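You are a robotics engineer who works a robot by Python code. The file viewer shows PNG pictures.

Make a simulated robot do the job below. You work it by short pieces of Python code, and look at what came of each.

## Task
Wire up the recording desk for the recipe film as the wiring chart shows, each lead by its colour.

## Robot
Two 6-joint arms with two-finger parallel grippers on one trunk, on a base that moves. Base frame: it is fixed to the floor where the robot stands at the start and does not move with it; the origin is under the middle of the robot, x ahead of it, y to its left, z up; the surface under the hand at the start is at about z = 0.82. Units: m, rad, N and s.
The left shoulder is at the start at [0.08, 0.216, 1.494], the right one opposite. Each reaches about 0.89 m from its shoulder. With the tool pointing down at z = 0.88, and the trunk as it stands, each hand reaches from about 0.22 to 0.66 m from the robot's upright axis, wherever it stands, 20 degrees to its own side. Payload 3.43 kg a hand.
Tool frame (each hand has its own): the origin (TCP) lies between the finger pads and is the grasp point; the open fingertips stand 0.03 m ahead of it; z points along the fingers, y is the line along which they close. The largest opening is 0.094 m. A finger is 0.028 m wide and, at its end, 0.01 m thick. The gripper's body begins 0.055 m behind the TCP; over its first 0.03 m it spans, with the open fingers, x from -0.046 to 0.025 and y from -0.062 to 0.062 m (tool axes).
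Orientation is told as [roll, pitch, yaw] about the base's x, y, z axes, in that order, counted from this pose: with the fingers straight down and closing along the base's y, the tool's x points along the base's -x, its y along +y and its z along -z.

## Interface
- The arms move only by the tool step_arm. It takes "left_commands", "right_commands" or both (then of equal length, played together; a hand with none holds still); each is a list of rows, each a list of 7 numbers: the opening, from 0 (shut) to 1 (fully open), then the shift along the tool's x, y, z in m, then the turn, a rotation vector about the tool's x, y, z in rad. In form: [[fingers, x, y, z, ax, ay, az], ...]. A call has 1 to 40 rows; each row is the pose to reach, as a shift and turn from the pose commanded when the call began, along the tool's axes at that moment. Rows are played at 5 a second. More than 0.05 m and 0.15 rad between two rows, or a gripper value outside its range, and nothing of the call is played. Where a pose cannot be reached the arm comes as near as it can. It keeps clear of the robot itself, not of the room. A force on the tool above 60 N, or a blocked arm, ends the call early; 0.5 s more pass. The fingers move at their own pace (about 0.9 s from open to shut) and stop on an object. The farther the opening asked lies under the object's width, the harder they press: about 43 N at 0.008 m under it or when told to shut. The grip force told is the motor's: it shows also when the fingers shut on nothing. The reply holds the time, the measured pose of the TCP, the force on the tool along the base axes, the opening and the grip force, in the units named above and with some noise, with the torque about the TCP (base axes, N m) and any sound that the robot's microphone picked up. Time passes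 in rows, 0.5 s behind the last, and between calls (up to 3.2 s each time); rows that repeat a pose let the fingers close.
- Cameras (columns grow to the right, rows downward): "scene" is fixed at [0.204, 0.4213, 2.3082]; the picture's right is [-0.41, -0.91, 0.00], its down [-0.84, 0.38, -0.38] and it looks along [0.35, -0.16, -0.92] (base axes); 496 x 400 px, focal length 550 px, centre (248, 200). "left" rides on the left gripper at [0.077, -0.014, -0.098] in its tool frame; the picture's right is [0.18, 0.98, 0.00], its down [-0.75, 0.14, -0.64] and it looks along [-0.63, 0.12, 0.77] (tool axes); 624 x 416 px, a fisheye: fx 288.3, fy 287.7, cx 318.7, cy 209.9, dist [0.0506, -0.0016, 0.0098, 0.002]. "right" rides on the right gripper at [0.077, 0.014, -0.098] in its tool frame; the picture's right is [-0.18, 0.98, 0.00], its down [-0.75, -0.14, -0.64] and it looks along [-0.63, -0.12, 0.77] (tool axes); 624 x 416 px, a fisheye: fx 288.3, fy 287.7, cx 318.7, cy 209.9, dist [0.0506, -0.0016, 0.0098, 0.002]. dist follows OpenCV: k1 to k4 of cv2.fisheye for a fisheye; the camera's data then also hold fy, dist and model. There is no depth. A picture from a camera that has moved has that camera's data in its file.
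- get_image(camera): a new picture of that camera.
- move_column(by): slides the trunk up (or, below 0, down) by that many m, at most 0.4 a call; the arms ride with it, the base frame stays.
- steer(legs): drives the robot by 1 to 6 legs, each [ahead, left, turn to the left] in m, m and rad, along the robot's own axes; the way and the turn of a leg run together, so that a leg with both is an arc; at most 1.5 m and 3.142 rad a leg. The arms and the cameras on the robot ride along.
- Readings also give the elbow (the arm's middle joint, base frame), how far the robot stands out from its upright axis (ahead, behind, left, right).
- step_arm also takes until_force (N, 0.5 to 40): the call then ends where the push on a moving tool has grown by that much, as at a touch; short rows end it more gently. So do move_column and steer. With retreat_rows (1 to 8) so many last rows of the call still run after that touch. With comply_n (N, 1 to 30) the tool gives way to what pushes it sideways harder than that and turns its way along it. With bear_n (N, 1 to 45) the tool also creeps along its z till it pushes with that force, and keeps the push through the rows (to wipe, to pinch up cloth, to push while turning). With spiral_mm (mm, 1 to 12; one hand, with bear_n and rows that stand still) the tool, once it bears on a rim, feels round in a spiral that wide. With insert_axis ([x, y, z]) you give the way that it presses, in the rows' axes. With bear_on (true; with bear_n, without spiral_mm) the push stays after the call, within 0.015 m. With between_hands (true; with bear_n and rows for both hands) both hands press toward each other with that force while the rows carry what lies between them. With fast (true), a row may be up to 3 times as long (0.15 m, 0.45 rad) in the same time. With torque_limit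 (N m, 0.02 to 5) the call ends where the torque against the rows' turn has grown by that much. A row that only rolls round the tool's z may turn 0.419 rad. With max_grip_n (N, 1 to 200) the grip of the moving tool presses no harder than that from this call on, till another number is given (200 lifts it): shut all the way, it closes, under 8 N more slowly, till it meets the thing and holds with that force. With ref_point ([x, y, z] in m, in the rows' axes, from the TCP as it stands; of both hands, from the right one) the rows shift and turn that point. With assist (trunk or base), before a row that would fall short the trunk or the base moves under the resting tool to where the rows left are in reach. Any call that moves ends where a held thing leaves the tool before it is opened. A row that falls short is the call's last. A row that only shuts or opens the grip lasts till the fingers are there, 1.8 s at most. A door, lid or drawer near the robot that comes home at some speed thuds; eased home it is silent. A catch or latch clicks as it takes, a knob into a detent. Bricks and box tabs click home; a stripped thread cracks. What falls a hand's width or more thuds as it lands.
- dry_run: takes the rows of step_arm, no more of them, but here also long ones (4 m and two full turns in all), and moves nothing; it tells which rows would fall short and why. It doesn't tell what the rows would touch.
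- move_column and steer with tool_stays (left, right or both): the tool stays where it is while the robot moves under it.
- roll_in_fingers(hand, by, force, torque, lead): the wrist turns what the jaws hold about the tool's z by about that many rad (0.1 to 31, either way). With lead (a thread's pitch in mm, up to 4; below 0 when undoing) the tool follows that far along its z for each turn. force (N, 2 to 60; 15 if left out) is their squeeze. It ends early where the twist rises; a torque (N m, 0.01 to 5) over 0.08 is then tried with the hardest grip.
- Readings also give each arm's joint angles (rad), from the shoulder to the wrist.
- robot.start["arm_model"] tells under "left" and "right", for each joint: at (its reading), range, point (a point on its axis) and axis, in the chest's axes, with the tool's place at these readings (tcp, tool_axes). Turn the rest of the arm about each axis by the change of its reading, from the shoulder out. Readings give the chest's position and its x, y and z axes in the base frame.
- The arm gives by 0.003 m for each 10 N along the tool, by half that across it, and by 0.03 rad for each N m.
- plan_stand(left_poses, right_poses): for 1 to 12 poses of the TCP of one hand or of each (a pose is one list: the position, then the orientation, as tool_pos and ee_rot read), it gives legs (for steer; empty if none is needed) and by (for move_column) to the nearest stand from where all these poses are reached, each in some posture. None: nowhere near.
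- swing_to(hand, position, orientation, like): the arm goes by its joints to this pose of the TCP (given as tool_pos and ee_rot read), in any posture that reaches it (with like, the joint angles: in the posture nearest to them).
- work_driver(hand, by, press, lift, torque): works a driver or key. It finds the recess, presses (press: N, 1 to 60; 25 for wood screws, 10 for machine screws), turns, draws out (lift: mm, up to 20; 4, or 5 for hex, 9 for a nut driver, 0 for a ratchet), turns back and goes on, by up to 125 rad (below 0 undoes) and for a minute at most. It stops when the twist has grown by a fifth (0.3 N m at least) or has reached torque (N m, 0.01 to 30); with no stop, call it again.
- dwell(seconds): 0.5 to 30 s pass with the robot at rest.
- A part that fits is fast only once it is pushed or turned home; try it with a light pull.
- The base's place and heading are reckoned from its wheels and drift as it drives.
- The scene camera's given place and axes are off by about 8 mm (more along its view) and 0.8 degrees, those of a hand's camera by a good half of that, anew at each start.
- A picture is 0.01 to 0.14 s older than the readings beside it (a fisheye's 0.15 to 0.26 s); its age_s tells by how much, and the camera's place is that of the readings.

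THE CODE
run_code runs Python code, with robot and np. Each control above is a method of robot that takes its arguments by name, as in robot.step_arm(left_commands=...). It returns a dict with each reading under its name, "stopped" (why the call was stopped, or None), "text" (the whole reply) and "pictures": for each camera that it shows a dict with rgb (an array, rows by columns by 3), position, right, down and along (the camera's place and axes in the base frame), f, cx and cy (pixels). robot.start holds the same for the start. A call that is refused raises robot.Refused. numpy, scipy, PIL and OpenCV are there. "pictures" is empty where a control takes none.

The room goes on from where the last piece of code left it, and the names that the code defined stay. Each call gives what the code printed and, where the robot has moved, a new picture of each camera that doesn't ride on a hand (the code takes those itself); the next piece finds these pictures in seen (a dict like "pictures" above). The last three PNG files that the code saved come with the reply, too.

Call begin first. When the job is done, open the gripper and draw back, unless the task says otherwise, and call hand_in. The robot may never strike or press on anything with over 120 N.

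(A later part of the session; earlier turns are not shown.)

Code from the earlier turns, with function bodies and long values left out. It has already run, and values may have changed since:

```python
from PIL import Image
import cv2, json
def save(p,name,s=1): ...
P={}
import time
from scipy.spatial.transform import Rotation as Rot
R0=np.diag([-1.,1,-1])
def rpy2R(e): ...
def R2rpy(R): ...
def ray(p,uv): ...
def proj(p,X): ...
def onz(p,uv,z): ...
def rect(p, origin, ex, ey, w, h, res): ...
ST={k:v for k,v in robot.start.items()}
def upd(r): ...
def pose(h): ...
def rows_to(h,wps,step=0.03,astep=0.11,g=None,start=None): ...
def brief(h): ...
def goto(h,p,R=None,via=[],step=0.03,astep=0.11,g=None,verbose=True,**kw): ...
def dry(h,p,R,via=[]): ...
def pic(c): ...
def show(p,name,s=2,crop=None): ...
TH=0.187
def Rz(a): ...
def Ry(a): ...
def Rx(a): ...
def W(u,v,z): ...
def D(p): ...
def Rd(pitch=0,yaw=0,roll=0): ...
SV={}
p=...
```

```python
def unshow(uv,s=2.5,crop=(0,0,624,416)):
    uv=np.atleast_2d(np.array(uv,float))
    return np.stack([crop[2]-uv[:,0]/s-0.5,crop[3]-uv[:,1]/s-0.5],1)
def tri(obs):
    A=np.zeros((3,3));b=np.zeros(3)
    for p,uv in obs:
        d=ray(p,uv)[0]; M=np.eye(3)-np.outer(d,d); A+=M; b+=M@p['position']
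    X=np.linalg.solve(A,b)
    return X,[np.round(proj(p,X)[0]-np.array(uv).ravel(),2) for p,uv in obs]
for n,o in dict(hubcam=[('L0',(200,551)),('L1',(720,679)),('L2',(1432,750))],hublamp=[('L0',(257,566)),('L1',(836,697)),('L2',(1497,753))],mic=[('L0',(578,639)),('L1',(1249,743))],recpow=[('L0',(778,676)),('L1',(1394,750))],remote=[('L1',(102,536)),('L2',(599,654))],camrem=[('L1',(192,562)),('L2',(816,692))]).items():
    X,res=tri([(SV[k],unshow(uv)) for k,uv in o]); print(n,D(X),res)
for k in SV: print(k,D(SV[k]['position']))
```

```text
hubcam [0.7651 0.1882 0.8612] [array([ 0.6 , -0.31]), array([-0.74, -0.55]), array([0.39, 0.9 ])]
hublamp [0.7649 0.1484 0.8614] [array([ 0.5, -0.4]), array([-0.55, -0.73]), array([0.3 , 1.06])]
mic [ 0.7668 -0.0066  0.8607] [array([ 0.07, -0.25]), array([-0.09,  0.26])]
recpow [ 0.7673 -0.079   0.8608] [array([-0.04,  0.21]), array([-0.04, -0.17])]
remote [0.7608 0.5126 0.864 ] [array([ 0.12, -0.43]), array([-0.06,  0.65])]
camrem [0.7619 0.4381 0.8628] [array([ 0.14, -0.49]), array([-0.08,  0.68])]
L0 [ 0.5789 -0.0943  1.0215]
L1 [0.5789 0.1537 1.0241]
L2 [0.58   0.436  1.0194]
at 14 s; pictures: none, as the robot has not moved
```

```python
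from scipy.optimize import least_squares
AM=robot.start['arm_model']
def fk(h,q,pts=False):
    m=AM[h]; Rr=np.eye(3); t=np.zeros(3); out=[]
    for i in range(7):
        a=np.array(m['axis'][i],float); pt=np.array(m['point'][i],float)
        out.append(Rr@pt+t)
        if np.linalg.norm(a)<.5: continue
        Ri=Rot.from_rotvec(a/np.linalg.norm(a)*(q[i]-m['at'][i])).as_matrix()
        t=t+Rr@(pt-Ri@pt); Rr=Rr@Ri
    p=Rr@np.array(m['tcp'])+t; R=Rr@np.array(m['tool_axes']).T
    return (p,R,out) if pts else (p,R)
IDX=[0,1,3,4,5,6]
def ik(h,pc,Rc,q0=None):
    m=AM[h]; q=np.array(m['at'] if q0 is None else q0,float)
    lo=np.array(m['range'])[IDX,0]; hi=np.array(m['range'])[IDX,1]
    def f(x):
        qq=q.copy(); qq[IDX]=x; p,R=fk(h,qq)
        return np.r_[p-pc,0.2*Rot.from_matrix(R@Rc.T).as_rotvec()]
    s=least_squares(f,np.clip(q[IDX],lo+1e-3,hi-1e-3),bounds=(lo,hi),max_nfev=40)
    q[IDX]=s.x
    return q,np.linalg.norm(s.fun),np.minimum(s.x-lo,hi-s.x).min()
def Rl(pitch=0,yaw=0): return Rz(yaw)@Ry(pitch)@R0
# chest at (ub,0,zc) facing the desk
for ub,zc in [(0.12,1.49),(0.12,1.40),(0.18,1.49),(0.18,1.42),(0.22,1.49)]:
    print('ub',ub,'zc',zc)
    for name,u,z,pt,yw in [('ins',0.75,0.88,-0.4,0),('pre',0.68,0.90,-0.4,0),('pickL far',0.72,0.85,-0.4,1.57),('pickR far',0.72,0.85,-0.4,-1.57),('pickL near',0.58,0.85,-0.4,1.57),('pickR near',0.58,0.85,-0.4,-1.57),('lookL',0.62,0.97,-0.4,1.57),('lookR',0.62,0.97,-0.4,-1.57)]:
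        s_=''
        for v in np.arange(-0.3,0.71,0.1):
            q,e,mg=ik('left',np.array([u-ub,v,z-zc]),Rl(pt,yw))
            s_+=' %5.2f'%mg if e<1e-3 else '   -- '
        print('%11s'%name,s_)
```

```text
ub 0.12 zc 1.49
        ins    --    --    --   0.62  0.89  0.97  0.93  0.74   --    --    -- 
        pre    --    --   0.83  0.88  0.87  0.87  0.87  0.87  0.91  0.18   -- 
  pickL far    --    --    --    --    --    --    --    --    --    --    -- 
  pickR far    --    --    --    --    --    --    --    --    --    --    -- 
 pickL near    --    --    --   0.53  0.48  0.52  0.61  0.72  0.85  0.67   -- 
 pickR near    --   0.42  0.89  0.76  0.64  0.55  0.49  0.50   --    --    -- 
      lookL    --    --   0.32  0.17  0.15  0.20  0.28  0.38  0.49  0.64  0.57
      lookR    --   0.70  0.53  0.41  0.31  0.22  0.16  0.16  0.25   --    -- 
ub 0.12 zc 1.4
        ins    --    --   0.75  0.77  0.73  0.72  0.72  0.75  0.82   --    -- 
        pre    --   0.76  0.64  0.59  0.58  0.58  0.58  0.59  0.62  0.72   -- 
  pickL far    --    --    --    --   0.48  0.46  0.51  0.61  0.65   --    -- 
  pickR far    --    --   0.49  0.65  0.54  0.47  0.46   --    --    --    -- 
 pickL near    --    --   0.31  0.19  0.19  0.25  0.34  0.45  0.56  0.69  0.69
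 pickR near   0.33  0.74  0.59  0.48  0.37  0.27  0.20  0.18  0.25   --    -- 
      lookL    --    --   0.01   --    --    --   0.03  0.13  0.24  0.38  0.57
      lookR   0.66  0.43  0.28  0.17  0.06   --    --    --    --   0.19   -- 
ub 0.18 zc 1.49
        ins    --    --   0.62  0.96  0.94  0.94  0.94  0.95  0.78   --    -- 
        pre    --   0.58  0.83  0.80  0.82  0.84  0.83  0.81  0.81  0.80   -- 
  pickL far    --    --    --    --   0.53  0.65  0.71  0.79  0.48   --    -- 
  pickR far    --    --    --   0.73  0.74  0.66  0.65   --    --    --    -- 
 pickL near    --    --   0.39  0.41  0.40  0.48  0.59  0.71  0.82  0.95   -- 
 pickR near    --   0.84  0.86  0.74  0.63  0.51  0.42  0.39  0.49   --    -- 
      lookL    --    --   0.15  0.07  0.08  0.15  0.25  0.36  0.46  0.58  0.76
      lookR   0.76  0.63  0.50  0.39  0.28  0.18  0.09  0.07  0.11  0.34   -- 
ub 0.18 zc 1.42
        ins    --   0.34  0.78  0.73  0.72  0.72  0.72  0.72  0.76  0.68   -- 
        pre    --   0.70  0.61  0.59  0.60  0.62  0.61  0.59  0.59  0.66  0.43
  pickL far    --    --    --   0.46  0.38  0.40  0.47  0.57  0.70  0.58   -- 
  pickR far    --    --   0.75  0.60  0.50  0.42  0.38  0.42   --    --    -- 
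 pickL near    --    --   0.25  0.17  0.19  0.27  0.38  0.50  0.60  0.71  0.88
 pickR near   0.69  0.76  0.64  0.53  0.42  0.30  0.21  0.17  0.21  0.38   -- 
      lookL    --   0.16   --    --    --    --   0.05  0.16  0.26  0.38  0.54
      lookR   0.61  0.42  0.30  0.19  0.08   --    --    --    --   0.06   -- 
ub 0.22 zc 1.49
        ins    --    --   0.87  0.90  0.91  0.91  0.91  0.90  0.93  0.39   -- 
        pre    --   0.81  0.77  0.77  0.81  0.84  0.82  0.78  0.76  0.82   -- 
  pickL far    --    --    --   0.22  0.55  0.57  0.65  0.76  0.82   --    -- 
  pickR far    --    --   0.71  0.80  0.68  0.59  0.55  0.57   --    --    -- 
 pickL near    --    --   0.43  0.35  0.37  0.46  0.59  0.72  0.83  0.94  0.62
 pickR near    --   0.98  0.86  0.76  0.64  0.50  0.39  0.35  0.41   --    -- 
      lookL    --   0.34  0.08  0.02  0.04  0.12  0.24  0.36  0.46  0.56  0.71
      lookR   0.78  0.60  0.49  0.39  0.28  0.16  0.06  0.02  0.05  0.21   --
at 14 s; pictures: none, as the robot has not moved
```

```python
goto('left',[0.50,0.25,1.05],Rl(-0.5,0))
goto('right',[0.50,-0.25,1.05],Rl(-0.5,0))
r=upd(robot.steer(legs=[[0,0,TH-0.002],[0.165,0,0]]))
print(r['text'])
r=upd(robot.move_column(by=-0.05))
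print(r['text'])
```

```text
left t 17.3 pos [0.5005 0.2525 1.0528] rpy [-0.001 -0.498  0.002] F [-0.2, -1.2, 0.2] w 0.094 gf 0.0 stop None
right t 18.8 pos [ 0.4979 -0.2515  1.0501] rpy [ 0.004 -0.504  0.002] F [0.0, 0.2, -0.5] w 0.0941 gf 0.2 stop None
time: 21.7
left_tool_pos: [0.603, 0.3708, 1.0523]
left_ee_rot: [-0.002, -0.499, 0.189]
left_ft_force: [0.7, -0.3, 0.3]
left_moment: [0.02, 0.0, 0.0]
left_width: 0.094
left_gripper_force: 0.1
left_joint angles: [0.113, -0.044, 0.0, 2.056, 0.056, -1.518, -0.101]
left_elbow: [0.217, 0.2651, 1.1291]
right_tool_pos: [0.6958, -0.1226, 1.0516]
right_ee_rot: [0.003, -0.504, 0.186]
right_ft_force: [-0.8, 0.5, 0.4]
right_moment: [-0.01, -0.01, 0.0]
right_width: 0.0941
right_gripper_force: 0.1
right_joint angles: [0.112, -0.052, 0.0, 2.056, 0.056, -1.504, -0.099]
right_elbow: [0.2987, -0.1652, 1.1293]
trunk travel left (down, up): [-0.826, 0.014]
robot x, y, heading: [0.1599, 0.031, 0.186]
stands out: [0.525, 0.371, 0.338, 0.338]
chest position: [0.1591, 0.0296, 1.494]
chest axes: [[0.9825, 0.1864, 0.0016], [-0.1864, 0.9825, -0.0001], [-0.0015, -0.0002, 1.0]]
time: 22.9
left_tool_pos: [0.6046, 0.3716, 1.0035]
left_ee_rot: [-0.004, -0.496, 0.188]
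left_ft_force: [0.1, -1.2, 0.1]
left_moment: [-0.05, -0.02, 0.03]
left_width: 0.094
left_gripper_force: 0.0
left_joint angles: [0.115, -0.044, 0.0, 2.058, 0.058, -1.52, -0.101]
left_elbow: [0.2172, 0.2635, 1.0816]
right_tool_pos: [0.6987, -0.1231, 1.0003]
right_ee_rot: [0.003, -0.503, 0.186]
right_ft_force: [0.2, -0.5, -0.1]
right_moment: [0.0, -0.01, -0.02]
right_width: 0.0941
right_gripper_force: 0.0
right_joint angles: [0.112, -0.052, 0.0, 2.056, 0.056, -1.503, -0.101]
right_elbow: [0.297, -0.1631, 1.0812]
trunk travel left (down, up): [-0.776, 0.064]
robot x, y, heading: [0.1601, 0.031, 0.186]
stands out: [0.526, 0.371, 0.338, 0.338]
chest position: [0.1594, 0.0315, 1.4444]
chest axes: [[0.9825, 0.1864, 0.0002], [-0.1864, 0.9825, 0.0], [-0.0002, 0.0, 1.0]]
at 23 s; pictures: scene
```

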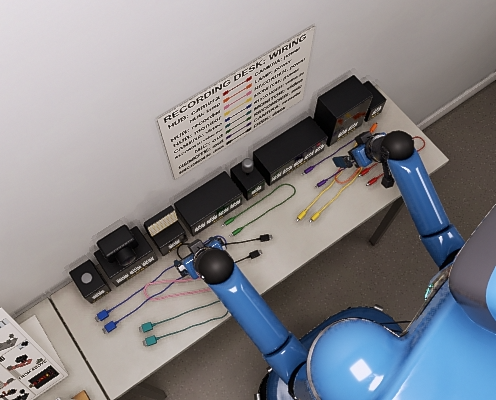

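```python
def snap(h,wait=0.6):
    if wait: upd(robot.dwell(seconds=wait))
    return pic(h)
CAL={'left':[],'right':[]}
posesL=[(0.66,0.30,0.96,-0.4,0,0),(0.69,0.47,0.92,-0.4,0,0),(0.69,0.40,0.90,-0.4,0.0,0),(0.68,0.36,0.92,-0.7,0.4,0),(0.68,0.27,0.93,-0.15,-0.4,0),(0.71,0.17,0.89,-0.4,0,0),(0.68,0.12,0.93,-0.5,0.0,0.3),(0.68,0.15,0.93,-0.3,0.0,-0.3),(0.71,0.09,0.90,-0.1,0.0,0),(0.68,0.05,0.91,-0.7,0.0,0),(0.67,0.0,0.92,-0.4,-0.5,0),(0.69,-0.08,0.91,-0.4,0.0,0),(0.66,0.05,0.92,-0.4,0.55,0),(0.62,0.12,0.97,-0.3,0.0,0)]
for (u,v,z,pt,yw,rl) in posesL:
    q,e,mg=ik('left',np.array([u-0.162,v,z-1.444]),Rz(yw)@Ry(pt)@Rx(rl)@R0); print(round(e,4),round(mg,2),end=' | ')
print()
goto('right',W(0.62,-0.36,1.02),Rd(-0.5))
for (u,v,z,pt,yw,rl) in posesL:
    goto('left',W(u,v,z),Rd(pt,yw,rl),verbose=False)
    if ST['stopped']: brief('left'); break
    p=snap('left'); CAL['left'].append(p)
    print(D(pose('left')[0])-[u,v,z], Rot.from_matrix(pose('left')[1]@Rd(pt,yw,rl).T).as_rotvec())
for i in range(5):
    r=robot.dwell(seconds=0.5); print(r['left_tool_pos'],r['left_ee_rot'],r['left_ft_force'])
show(CAL['left'][5],'a.png',2.5); show(CAL['left'][11],'b.png',2.5)
```

```text
0.0 0.5 | 0.0 0.63 | 0.0 0.69 | 0.0 0.82 | 0.0 0.32 | 0.0 0.74 | 0.0 0.59 | 0.0 0.52 | 0.0 0.44 | 0.0 0.9 | 0.0 0.66 | 0.0 0.68 | 0.0 0.46 | 0.0 0.34 | 
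right t 24.3 pos [ 0.676  -0.2381  1.0214] rpy [ 0.003 -0.503  0.186] F [0.7, -0.3, -0.3] w 0.0941 gf 0.0 stop None
[0.0005 0.     0.0001] [ 0.0031 -0.0065 -0.0002]
[-0.002   0.0005 -0.0016] [-0.0061  0.007   0.0071]
[0.0027 0.0004 0.0005] [ 0.0025  0.0015 -0.0028]
[-0.0022  0.0003 -0.0005] [ 0.0009 -0.0054 -0.0029]
[ 0.0002 -0.0007  0.0008] [ 0.0012  0.0008 -0.0019]
[ 0.0002 -0.0009  0.0013] [0.0016 0.0013 0.0018]
[-0.001   0.0004 -0.0027] [-0.0015 -0.0013  0.001 ]
[ 0.0006 -0.      0.0019] [0.0008 0.0012 0.0033]
[-0.001  -0.0004  0.0001] [ 0.001   0.0002 -0.0039]
[ 0.0012  0.0012 -0.0005] [-0.006   0.007  -0.0028]
[ 0.0007 -0.0003 -0.0007] [ 0.0054 -0.0102  0.0005]
[-0.0012 -0.0002  0.001 ] [-0.0015  0.0028  0.0056]
[ 0.0014  0.001  -0.0025] [-0.004   0.0031 -0.0064]
[-0.0015 -0.0015  0.0009] [ 0.0009 -0.0049  0.002 ]
[0.5858, 0.2313, 0.9709] [0.0, -0.305, 0.189] [0.1, 0.4, -0.1]
[0.5858, 0.2313, 0.9709] [0.0, -0.305, 0.189] [0.2, 0.0, 0.6]
[0.5858, 0.2313, 0.9709] [0.0, -0.305, 0.189] [0.1, 0.2, 0.1]
[0.5858, 0.2313, 0.9709] [0.0, -0.305, 0.189] [0.4, 0.4, 0.3]
[0.5858, 0.2313, 0.9709] [0.0, -0.305, 0.189] [-0.2, -0.4, 0.9]
at 56 s; pictures: scene, a.png, b.png
```

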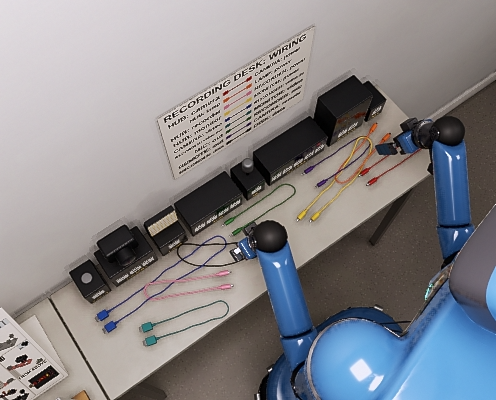

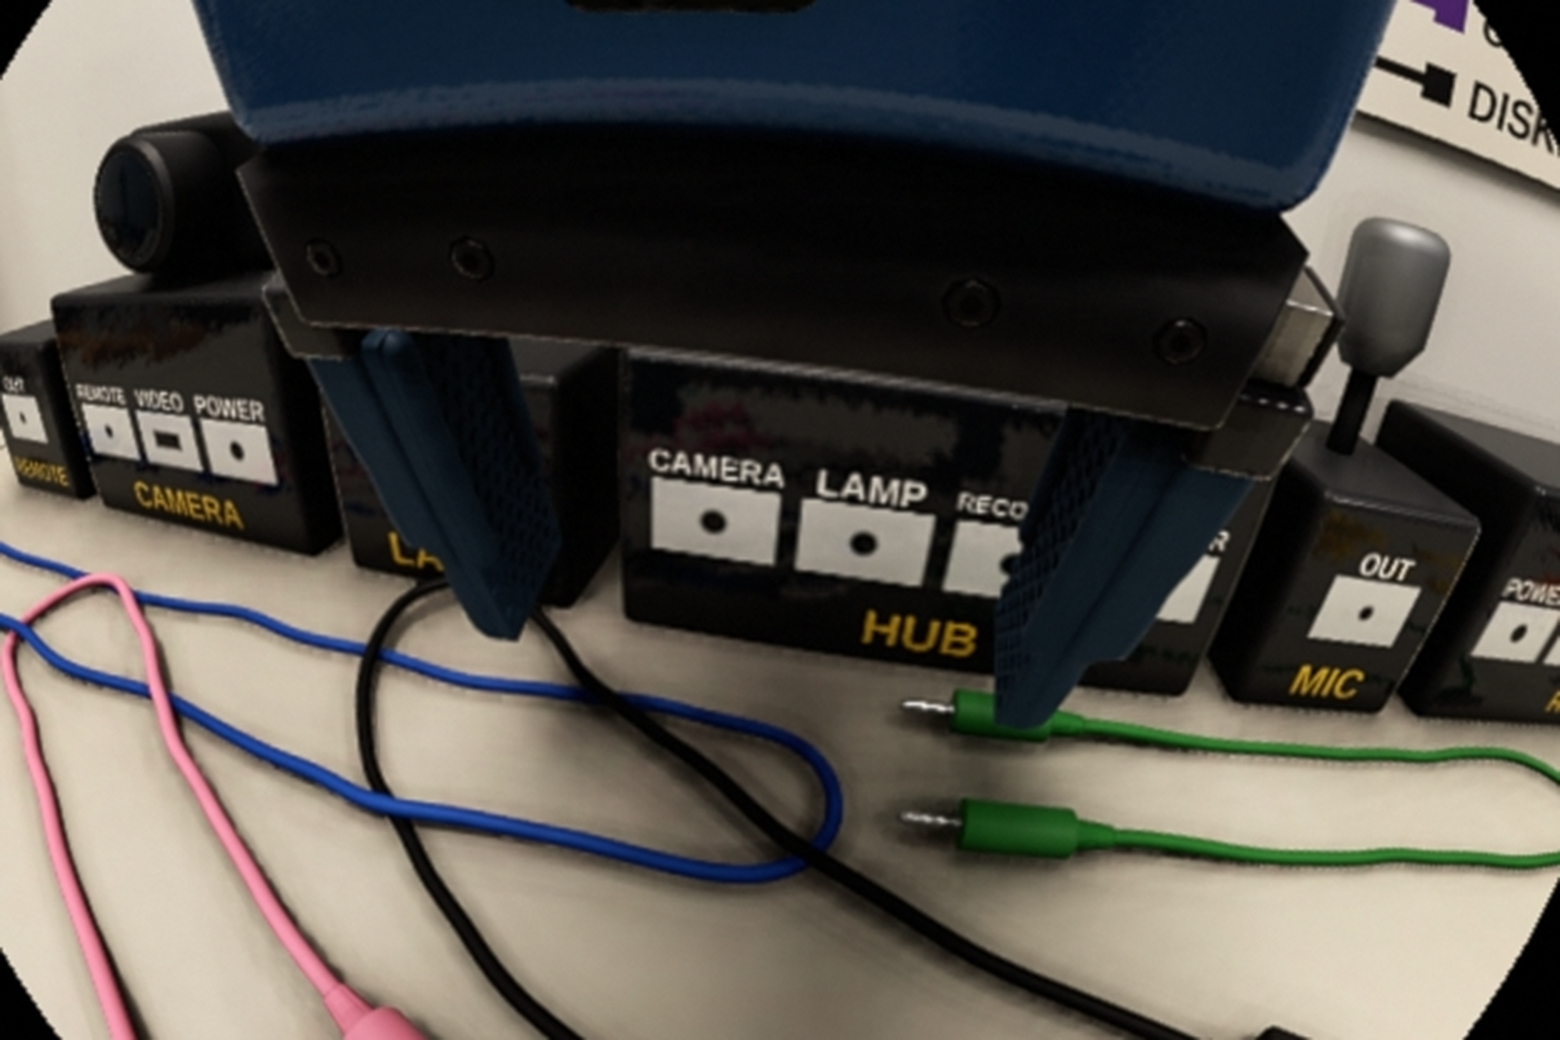

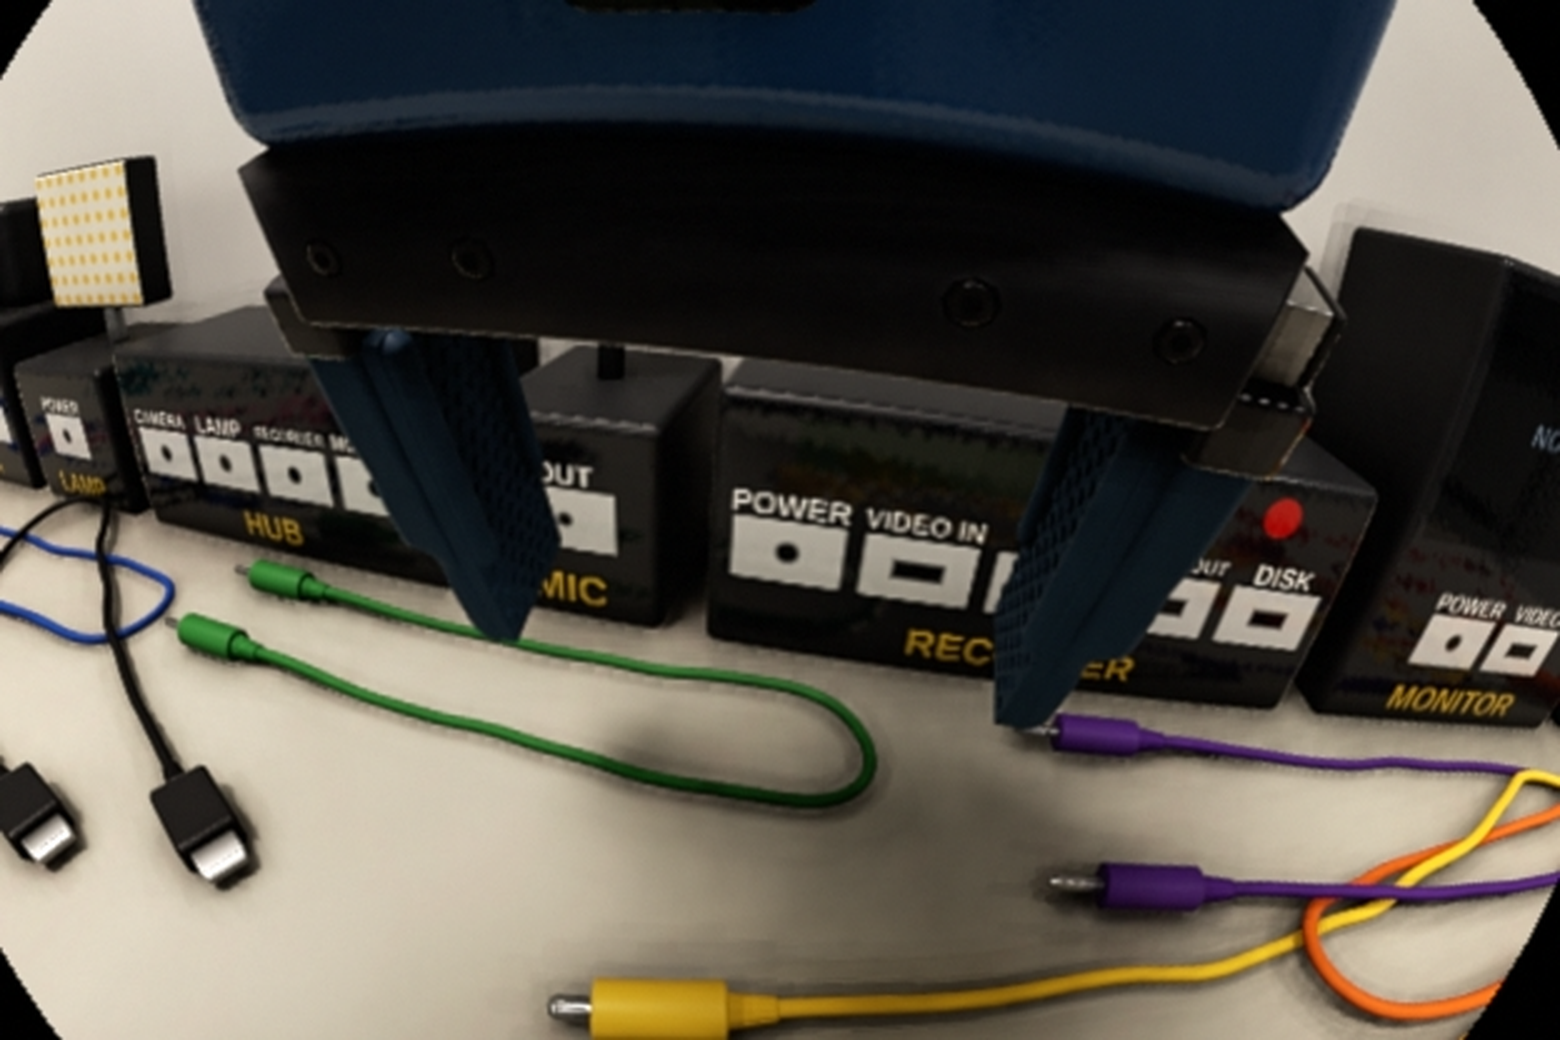

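```python
goto('left',W(0.62,0.40,1.02),Rd(-0.5))
posesR=[(0.66,-0.33,0.96,-0.4,0,0),(0.69,-0.45,0.92,-0.4,0,0),(0.70,-0.36,0.90,-0.4,0.0,0),(0.68,-0.30,0.92,-0.7,-0.4,0),(0.67,-0.25,0.93,-0.15,0.4,0),(0.71,-0.22,0.89,-0.4,0,0),(0.68,-0.16,0.93,-0.5,0.0,0.3),(0.68,-0.18,0.93,-0.3,0.0,-0.3),(0.71,-0.14,0.90,-0.1,0.0,0),(0.68,-0.08,0.91,-0.7,0.0,0),(0.67,0.0,0.92,-0.4,0.5,0),(0.69,0.08,0.91,-0.4,0.0,0),(0.66,-0.05,0.92,-0.4,-0.55,0),(0.62,-0.15,0.97,-0.3,0.0,0)]
for (u,v,z,pt,yw,rl) in posesR:
    q,e,mg=ik('right',np.array([u-0.162,v,z-1.444]),Rz(yw)@Ry(pt)@Rx(rl)@R0); print(round(e,4),round(mg,2),end=' | ')
print()
for (u,v,z,pt,yw,rl) in posesR:
    goto('right',W(u,v,z),Rd(pt,yw,rl),verbose=False)
    if ST['stopped']: brief('right'); break
    p=snap('right'); CAL['right'].append(p)
    print(D(pose('right')[0])-[u,v,z], Rot.from_matrix(pose('right')[1]@Rd(pt,yw,rl).T).as_rotvec())
show(CAL['right'][2],'a.png',2.5); show(CAL['right'][5],'b.png',2.5)
```

```text
left t 58.7 pos [0.5348 0.508  1.0237] rpy [ 0.004 -0.499  0.188] F [-0.3, 0.2, -0.7] w 0.094 gf 0.0 stop None
0.0 0.49 | 0.0 0.63 | 0.0 0.7 | 0.0 0.78 | 0.0 0.32 | 0.0 0.74 | 0.0 0.74 | 0.0 0.44 | 0.0 0.42 | 0.0 0.86 | 0.0 0.66 | 0.0 0.68 | 0.0 0.46 | 0.0 0.34 | 
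[-0.0004 -0.0012 -0.0018] [-0.0031  0.0014  0.0008]
[-0.0002 -0.0002  0.0006] [-0.0031  0.0014  0.0008]
[-0.0024 -0.0015 -0.0004] [ 0.0033 -0.0024 -0.0018]
[0.0028 0.0006 0.0006] [0.001  0.0008 0.0026]
[-0.0005  0.0007 -0.0006] [ 0.0011  0.0055 -0.0004]
[-0.0012 -0.0009  0.0004] [-0.0003 -0.0031 -0.0014]
[ 0.0004 -0.0023 -0.0003] [-0.0036  0.0003  0.0021]
[ 0.0004  0.0028 -0.0015] [-0.0009 -0.0002  0.0007]
[-0.0019 -0.0016  0.0015] [ 0.0015 -0.0028 -0.0049]
[ 0.0016 -0.0004  0.0012] [ 0.0043  0.0018 -0.0011]
[ 0.0007  0.0023 -0.0015] [-0.0033  0.0011  0.0022]
[-0.0011 -0.0007 -0.0006] [-0.0007 -0.0012  0.0056]
[-0.0005  0.0012  0.0025] [ 0.0054  0.0011 -0.0061]
[ 0.0006 -0.0002 -0.0003] [-0.0004  0.002  -0.002 ]
at 89 s; pictures: scene, a.png, b.png
```

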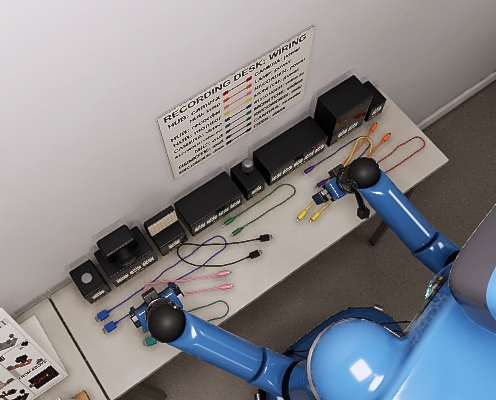

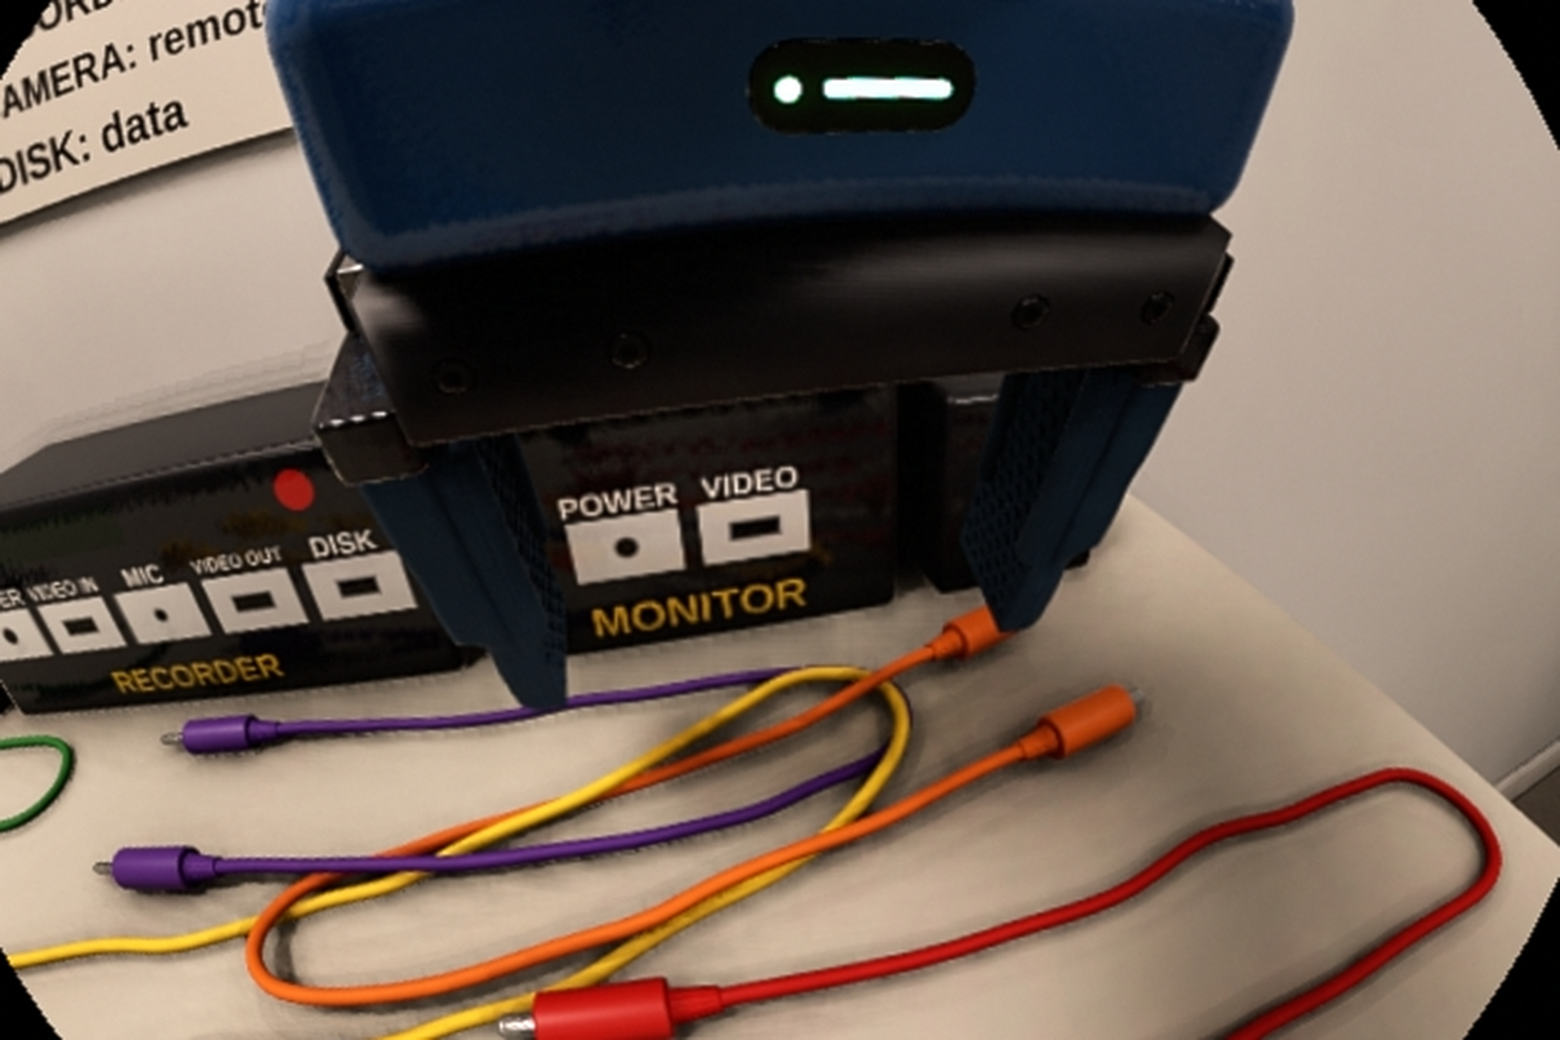

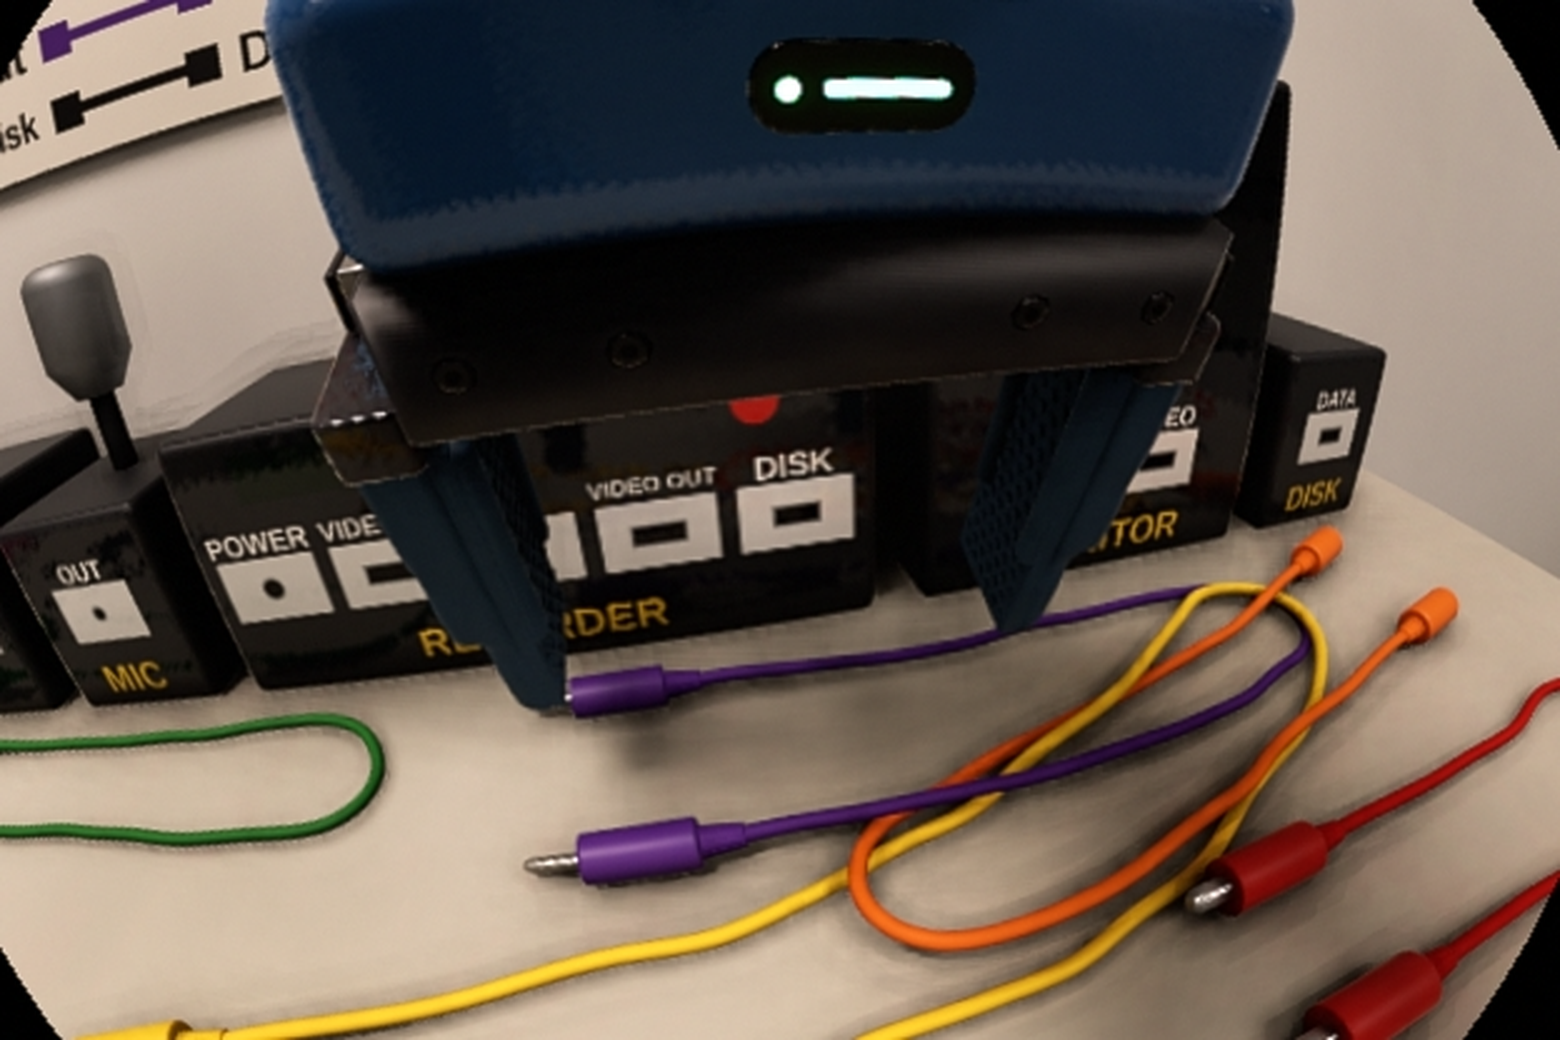

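```python
def panel(p,v0,v1,u=0.765,res=0.0005,z0=0.90,z1=0.82):
    return rect(p,W(u,v0,z0),W(0,-1,0),[0,0,-1],v0-v1+1e-9,z0-z1+1e-9,res)
ims=[panel(CAL['left'][1],0.60,-0.1),panel(CAL['left'][0],0.60,-0.1),panel(CAL['left'][13],0.60,-0.1),panel(CAL['right'][13],0.15,-0.55),panel(CAL['right'][0],0.15,-0.55),panel(CAL['right'][1],0.15,-0.55)]
Image.fromarray(np.vstack(ims)).save('a.png')
```

```text
at 89 s; pictures: a.png
```

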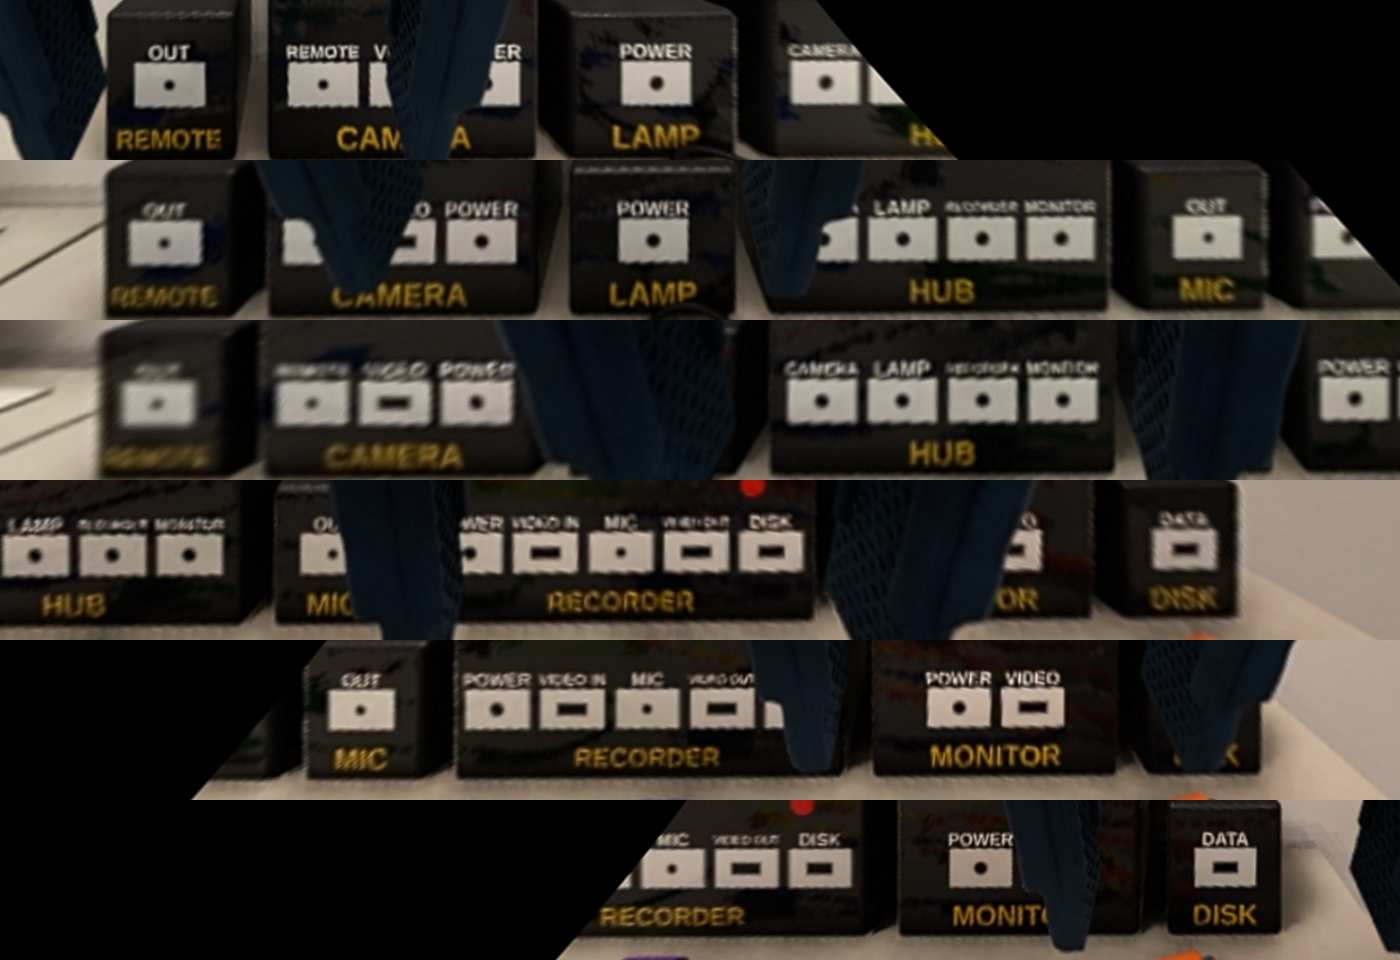

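```python
from scipy import ndimage as ndi
SN=['remote','cam_remote','cam_video','cam_power','lamp','hub_cam','hub_lamp','hub_rec','hub_mon','mic','rec_power','rec_vin','rec_mic','rec_vout','rec_disk','mon_power','mon_video','disk']
v0=[0.516,0.44,0.40,0.36,0.273,0.188,0.148,0.108,0.068,-0.006,-0.079,-0.119,-0.159,-0.199,-0.239,-0.332,-0.372,-0.465]
SOCK={n:W(0.77,v,0.859) for n,v in zip(SN,v0)}
def holes(p):
    """all dark holes in complete light plates: pixel coords"""
    a=np.asarray(p['rgb']).astype(np.float32); g=a.mean(2)
    S=4
    G=cv2.resize(g,None,fx=S,fy=S,interpolation=cv2.INTER_CUBIC)
    m=G>95
    lab,n=ndi.label(m); out=[]
    for i,sl in enumerate(ndi.find_objects(lab)):
        mm=lab[sl]==i+1; A=mm.sum()/S/S
        if A<120 or A>9000: continue
        fl=ndi.binary_fill_holes(mm); hl,nh=ndi.label(fl&~mm)
        for j in range(1,nh+1):
            hm=hl==j; a_=hm.sum()/S/S
            if a_<2 or a_>300: continue
            big=ndi.binary_dilation(hm,iterations=int(2*S))&ndi.binary_erosion(fl,iterations=S)
            ring=ndi.binary_dilation(hm,iterations=int(3*S))&~ndi.binary_dilation(hm,iterations=int(1.5*S))
            if (ring&fl).sum()<0.97*ring.sum(): continue
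            wl=np.median(G[sl][ring])
            if wl<120: continue
            w=np.clip(0.8*wl-G[sl],0,0.5*wl)*big
            cy,cx=ndi.center_of_mass(w)
            out.append(((cx+sl[1].start+.5)/S-.5,(cy+sl[0].start+.5)/S-.5,a_,A))
    return np.array(out).reshape(-1,4)
def onu(p,uv,u):
    d=D(ray(p,uv)); o=D(p['position']); t=(u-o[0])/d[:,0]
    return o+d*t[:,None]
OBS=[]
for h in CAL:
    for i,p in enumerate(CAL[h]):
        H=holes(p); p['holes']=H
        X=onu(p,H[:,:2],0.767 if h=='left' else 0.776)
        s_=''
        for x,hh in zip(X,H):
            k=np.argmin(np.abs(np.array(v0)-x[1]))
            if abs(x[1]-v0[k])<0.014 and abs(x[2]-0.859)<0.011:
                OBS.append((h,i,SN[k],hh[:2])); s_+=' %s(%.0f,%.0f)'%(SN[k],1000*(x[1]-v0[k]),1000*(x[2]-0.859))
        print(h,i,len(H),s_)
print(len(OBS))
```

```text
left 0 31  mic(-1,1) hub_mon(-0,0) hub_rec(-1,0) hub_lamp(-1,0) lamp(0,-1) cam_power(0,-1) remote(4,-2)
left 1 4  hub_cam(-4,-1) lamp(-3,-2) cam_remote(-2,-2) remote(0,-3)
left 2 12  hub_lamp(-3,-1) hub_cam(-3,-1) lamp(-2,-1) cam_power(-2,-2) cam_video(-1,-2) cam_remote(1,-2)
left 3 5  hub_cam(-3,-0) lamp(-2,-0) cam_power(-1,-1) cam_video(-0,-1) cam_remote(2,-1)
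left 4 20  remote(7,-0) cam_remote(5,0) cam_video(3,0) lamp(2,1) hub_cam(1,1) hub_lamp(1,1) rec_power(4,2) rec_vin(6,3) rec_vout(9,3) rec_disk(10,3)
left 5 8  rec_power(-0,1) mic(-2,1) hub_lamp(1,1) hub_cam(2,0) cam_power(6,0) cam_video(8,0) cam_remote(10,-0) remote(14,-0)
left 6 8  hub_lamp(1,-1) hub_cam(2,-1) hub_rec(0,-1) mic(-2,-0) cam_power(6,-1) cam_video(8,-2) cam_remote(11,-2) rec_power(-1,-0)
left 7 13  rec_disk(5,0) rec_vout(4,0) rec_mic(3,-0) rec_vin(3,-0) rec_power(2,-0) mic(1,-0) hub_mon(2,-0) hub_rec(2,-0) hub_lamp(2,-1) hub_cam(3,-1) cam_power(5,-1) cam_video(7,-1) cam_remote(9,-1)
left 8 8  rec_mic(2,4) rec_vin(1,4) rec_power(1,4) hub_rec(2,3) hub_lamp(2,2) lamp(6,2) cam_power(7,2) cam_video(9,1)
left 9 13  rec_disk(4,1) rec_vout(3,1) rec_mic(2,1) rec_vin(2,1) rec_power(1,1) mic(-0,1) hub_mon(1,1) hub_rec(2,1) hub_cam(3,1) lamp(5,1) cam_power(7,1) cam_video(8,1) cam_remote(10,1)
left 10 7  hub_cam(6,2) hub_lamp(5,2) hub_rec(4,2) mic(2,2) rec_power(4,2) rec_vin(4,2)
left 11 9  mon_video(9,2) mon_power(8,2) rec_disk(2,2) rec_vin(2,2) rec_power(2,2) hub_rec(5,1) hub_lamp(6,1) hub_cam(7,1) lamp(11,1)
left 12 7  rec_vin(1,3) rec_power(0,3) hub_mon(-0,2) hub_rec(-0,2) hub_lamp(0,2) hub_cam(1,1) lamp(3,1)
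left 13 12  rec_disk(2,1) rec_vout(2,1) rec_mic(1,1) rec_vin(1,1) rec_power(0,0) hub_mon(0,-0) hub_rec(1,-0) hub_lamp(1,-1) hub_cam(2,-1) cam_power(4,-2) cam_video(5,-2) cam_remote(7,-2)
right 0 7  mic(-9,-2) rec_power(-8,-1) rec_vin(-8,-1) rec_mic(-7,-1) rec_vout(-6,-1) mon_power(2,-1) mon_video(3,-0)
right 1 16  rec_mic(-12,-0) rec_vout(-11,-0) rec_disk(-10,0) mon_power(-2,0) disk(1,1)
right 2 7  rec_power(-10,-1) rec_vin(-9,-1) rec_mic(-9,-1) rec_vout(-8,-1) rec_disk(-7,-1) mon_power(1,-1) mon_video(3,-1)
right 3 6  rec_vin(-8,1) rec_mic(-7,1) rec_vout(-6,1) rec_disk(-5,1) mon_power(2,1) mon_video(4,1)
right 4 8  disk(7,-3) mon_video(6,-4) rec_disk(-2,-4) rec_vout(-3,-5) rec_mic(-3,-5) hub_mon(-4,-6) hub_rec(-3,-6) hub_lamp(-3,-7)
right 5 5  mic(-7,-2) rec_power(-5,-2) rec_vout(-2,-2) rec_disk(-1,-2) disk(13,-2)
right 6 13  lamp(-4,-3) hub_cam(-5,-3) hub_lamp(-5,-3) hub_rec(-5,-3) hub_mon(-5,-3) mic(-5,-2) rec_power(-3,-2) rec_vin(-2,-2) rec_mic(-2,-2) rec_vout(-1,-1) mon_power(9,-1) mon_video(10,-1) disk(13,-0)
right 7 6  disk(9,1) rec_disk(-3,-1) rec_vout(-3,-1) rec_mic(-4,-1) rec_power(-6,-1) mic(-7,-2)
right 8 9  hub_rec(-6,-5) hub_mon(-6,-4) mic(-6,-4) rec_vin(-4,-4) rec_mic(-3,-3) rec_vout(-1,-3) mon_power(8,-3) mon_video(10,-2) disk(13,-2)
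right 9 10  hub_cam(-5,-0) hub_lamp(-5,-0) hub_rec(-4,-0) hub_mon(-4,-0) rec_power(-1,-0) rec_vin(-0,-0) rec_disk(4,-0) mon_power(12,-0)
right 10 10  rec_disk(7,-1) rec_vout(6,-1) rec_mic(4,-1) rec_vin(3,-1) rec_power(2,-1) mic(-1,-1) hub_mon(-2,-2) hub_rec(-3,-2) lamp(-4,-2) cam_power(-6,-2)
right 11 13  cam_power(-5,-3) lamp(-3,-3) hub_cam(-3,-2) hub_rec(-3,-2) hub_mon(-2,-2) rec_power(2,-1) rec_vin(3,-1) rec_mic(5,-1) rec_vout(6,-1) rec_disk(8,-1)
right 12 7  hub_rec(-6,-5) hub_mon(-6,-5) rec_power(-6,-5) rec_vin(-6,-5) rec_mic(-6,-5) rec_vout(-5,-5) rec_disk(-5,-6)
right 13 10  hub_cam(-3,-5) hub_lamp(-3,-5) hub_rec(-4,-4) hub_mon(-4,-4) mic(-5,-4) rec_vin(-3,-3) rec_mic(-2,-3) rec_vout(-2,-3) rec_disk(-1,-2) disk(9,-1)
227
at 89 s; pictures: none, as the robot has not moved
```

```python
def corr(p,d):
    M=np.stack([p['right'],p['down'],p['along']],1); U_,_,Vt=np.linalg.svd(M); M=U_@Vt
    q=dict(p); q['position']=p['position']+M@d[:3]; M2=M@Rot.from_rotvec(d[3:6]).as_matrix()
    q['right'],q['down'],q['along']=M2.T
    if len(d)>6:
        q['f']=p['f']*(1+d[6]); q['fy']=p['fy']*(1+d[6])
    return q
def ba(nd=6,perview=False):
    nv=28
    def res(x):
        dl={'left':x[:nd],'right':x[nd:2*nd]}; S=x[2*nd:2*nd+54].reshape(18,3); r=[]
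        cams={}
        for h in CAL:
            for i,p in enumerate(CAL[h]):
                c=corr(p,dl[h])
                if perview:
                    e=x[2*nd+54:].reshape(nv,6)[i+(14 if h=='right' else 0)]
                    c=corr(c,e)
                cams[h,i]=c
        for h,i,n,uv in OBS: r.append(proj(cams[h,i],S[SN.index(n)])[0]-uv)
        r=np.concatenate(r)
        if perview:
            e=x[2*nd+54:].reshape(nv,6); r=np.r_[r,(e[:,:3]/0.0005*0.15).ravel(),(e[:,3:]/0.002*0.15).ravel()]
        return r
    x0=np.r_[np.zeros(2*nd),np.array([SOCK[n] for n in SN]).ravel(),np.zeros(nv*6 if perview else 0)]
    s=least_squares(res,x0,loss='soft_l1',f_scale=0.5,x_scale=0.001,max_nfev=30)
    return s
s=ba()
r=s.fun.reshape(-1,2)
print('rms',r.std(0),'L',s.x[:6],'R',s.x[6:12])
for n,X in zip(SN,s.x[12:].reshape(18,3)): print(n,D(X))
for h in CAL:
    for i in range(14):
        rr=np.array([r[k] for k,o in enumerate(OBS) if o[0]==h and o[1]==i]); print(h,i,rr.mean(0).round(2),rr.std(0).round(2))
BA=s
```

```text
rms [0.593  0.7044] L [ 0.0001 -0.0007  0.0053 -0.0042 -0.0013 -0.004 ] R [ 0.0024 -0.0024 -0.0098 -0.0076  0.0034 -0.0014]
remote [0.7646 0.5141 0.859 ]
cam_remote [0.7655 0.4393 0.8588]
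cam_video [0.7658 0.3991 0.8592]
cam_power [0.7665 0.3593 0.8593]
lamp [0.7678 0.2744 0.8594]
hub_cam [0.7684 0.1895 0.8591]
hub_lamp [0.7687 0.1496 0.859 ]
hub_rec [0.7695 0.1096 0.8591]
hub_mon [0.7702 0.0697 0.8589]
mic [ 0.7708 -0.0057  0.8588]
rec_power [ 0.7715 -0.0773  0.8588]
rec_vin [ 0.7725 -0.1174  0.8585]
rec_mic [ 0.7728 -0.1578  0.8585]
rec_vout [ 0.7736 -0.1977  0.8583]
rec_disk [ 0.7741 -0.2376  0.8582]
mon_power [ 0.7748 -0.3259  0.8583]
mon_video [ 0.7748 -0.3658  0.8585]
disk [ 0.7764 -0.461   0.858 ]
left 0 [ 0.29 -0.56] [0.42 0.3 ]
left 1 [-0.45  0.46] [0.23 0.26]
left 2 [-0.31  0.92] [0.28 0.31]
left 3 [ 0.33 -1.29] [0.37 0.25]
left 4 [ 0.02 -0.4 ] [0.12 0.21]
left 5 [-0.04  0.1 ] [0.34 0.15]
left 6 [0.38 0.49] [0.26 0.18]
left 7 [-0.69  0.88] [0.32 0.21]
left 8 [ 0.06 -0.13] [0.82 0.27]
left 9 [ 0.41 -1.03] [0.45 0.43]
left 10 [ 0.08 -0.35] [0.16 0.21]
left 11 [-0.36  0.12] [0.55 0.13]
left 12 [-0.32 -1.06] [0.52 0.71]
left 13 [0.31 0.66] [0.09 0.17]
right 0 [0.31 0.11] [0.23 0.08]
right 1 [ 0.   -0.36] [0.12 0.01]
right 2 [ 0.01 -0.08] [0.18 0.05]
right 3 [-0.98 -0.11] [0.49 0.12]
right 4 [0.34 1.44] [0.53 0.73]
right 5 [-0.96  0.79] [0.26 0.15]
right 6 [ 0.48 -0.05] [0.14 0.13]
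right 7 [-0.02 -0.05] [0.35 0.38]
right 8 [ 0.38 -0.29] [0.4  0.25]
right 9 [-0.79  0.1 ] [0.31 0.11]
right 10 [ 0.81 -0.35] [0.6  0.53]
right 11 [-0.63 -0.77] [0.21 0.28]
right 12 [0.37 0.82] [0.19 0.2 ]
right 13 [-0.35  0.1 ] [0.12 0.21]
at 89 s; pictures: none, as the robot has not moved
```

```python
for h in CAL:
    L=[]
    for p in CAL[h]:
        tp,tR=p['tcp']; M=np.stack([p['right'],p['down'],p['along']],1)
        L.append(np.r_[tR.T@(p['position']-tp),Rot.from_matrix(tR.T@M).as_rotvec()])
    print(h,np.mean(L,0),np.std(L,0))
t0=time.time()
s2=ba(6,True); print(time.time()-t0)
r=s2.fun[:2*len(OBS)].reshape(-1,2); print('rms',r.std(0),'L',s2.x[:6],'R',s2.x[6:12])
S=D(s2.x[12:66].reshape(18,3)); 
c=np.polyfit(S[:,1],S[:,0],1); cz=np.polyfit(S[:,1],S[:,2],1); print(c,cz)
for n,X in zip(SN,S): print(n,X,round(1000*(X[0]-np.polyval(c,X[1])),2),round(1000*(X[2]-np.polyval(cz,X[1])),2))
print(s2.x[66:].reshape(28,6).std(0))
```

```text
left [ 0.0776 -0.0147 -0.0992 -0.5804 -0.4819  1.3259] [0.0009 0.0008 0.0009 0.0016 0.0016 0.0014]
right [ 0.077   0.0144 -0.099  -0.506  -0.609   1.676 ] [0.001  0.001  0.0008 0.0011 0.0015 0.0011]
82.60727834701538
rms [0.0308 0.0252] L [-0.0001 -0.0005  0.0052 -0.0063 -0.0011 -0.0038] R [ 0.0032  0.0001 -0.0101 -0.0013  0.0014 -0.0029]
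[-0.0127  0.771 ] [0.0012 0.8596]
remote [0.7643 0.5133 0.8602] -0.22 0.07
cam_remote [0.7654 0.4388 0.8601] -0.06 -0.0
cam_video [0.766  0.3989 0.86  ] 0.07 -0.04
cam_power [0.7665 0.3591 0.86  ] 0.07 0.0
lamp [0.7675 0.2743 0.8599] -0.01 0.01
hub_cam [0.7686 0.1895 0.8598] 0.01 0.03
hub_lamp [0.7691 0.1496 0.8598] -0.04 0.03
hub_rec [0.7697 0.1096 0.8597] 0.03 0.05
hub_mon [0.7701 0.0697 0.8597] -0.04 0.03
mic [ 0.7711 -0.0053  0.8595] -0.01 -0.02
rec_power [ 0.7721 -0.0772  0.8594] 0.12 -0.03
rec_vin [ 0.7727 -0.1173  0.8593] 0.17 -0.11
rec_mic [ 0.7731 -0.1574  0.8593] 0.07 -0.09
rec_vout [ 0.7738 -0.1974  0.8592] 0.26 -0.11
rec_disk [ 0.7742 -0.2375  0.8592] 0.13 -0.08
mon_power [ 0.775  -0.3256  0.8592] -0.15 0.04
mon_video [ 0.7756 -0.3656  0.8592] -0.05 0.04
disk [ 0.7766 -0.4606  0.8592] -0.33 0.18
[0.0004 0.0004 0.0005 0.0013 0.0009 0.0009]
at 89 s; pictures: none, as the robot has not moved
```

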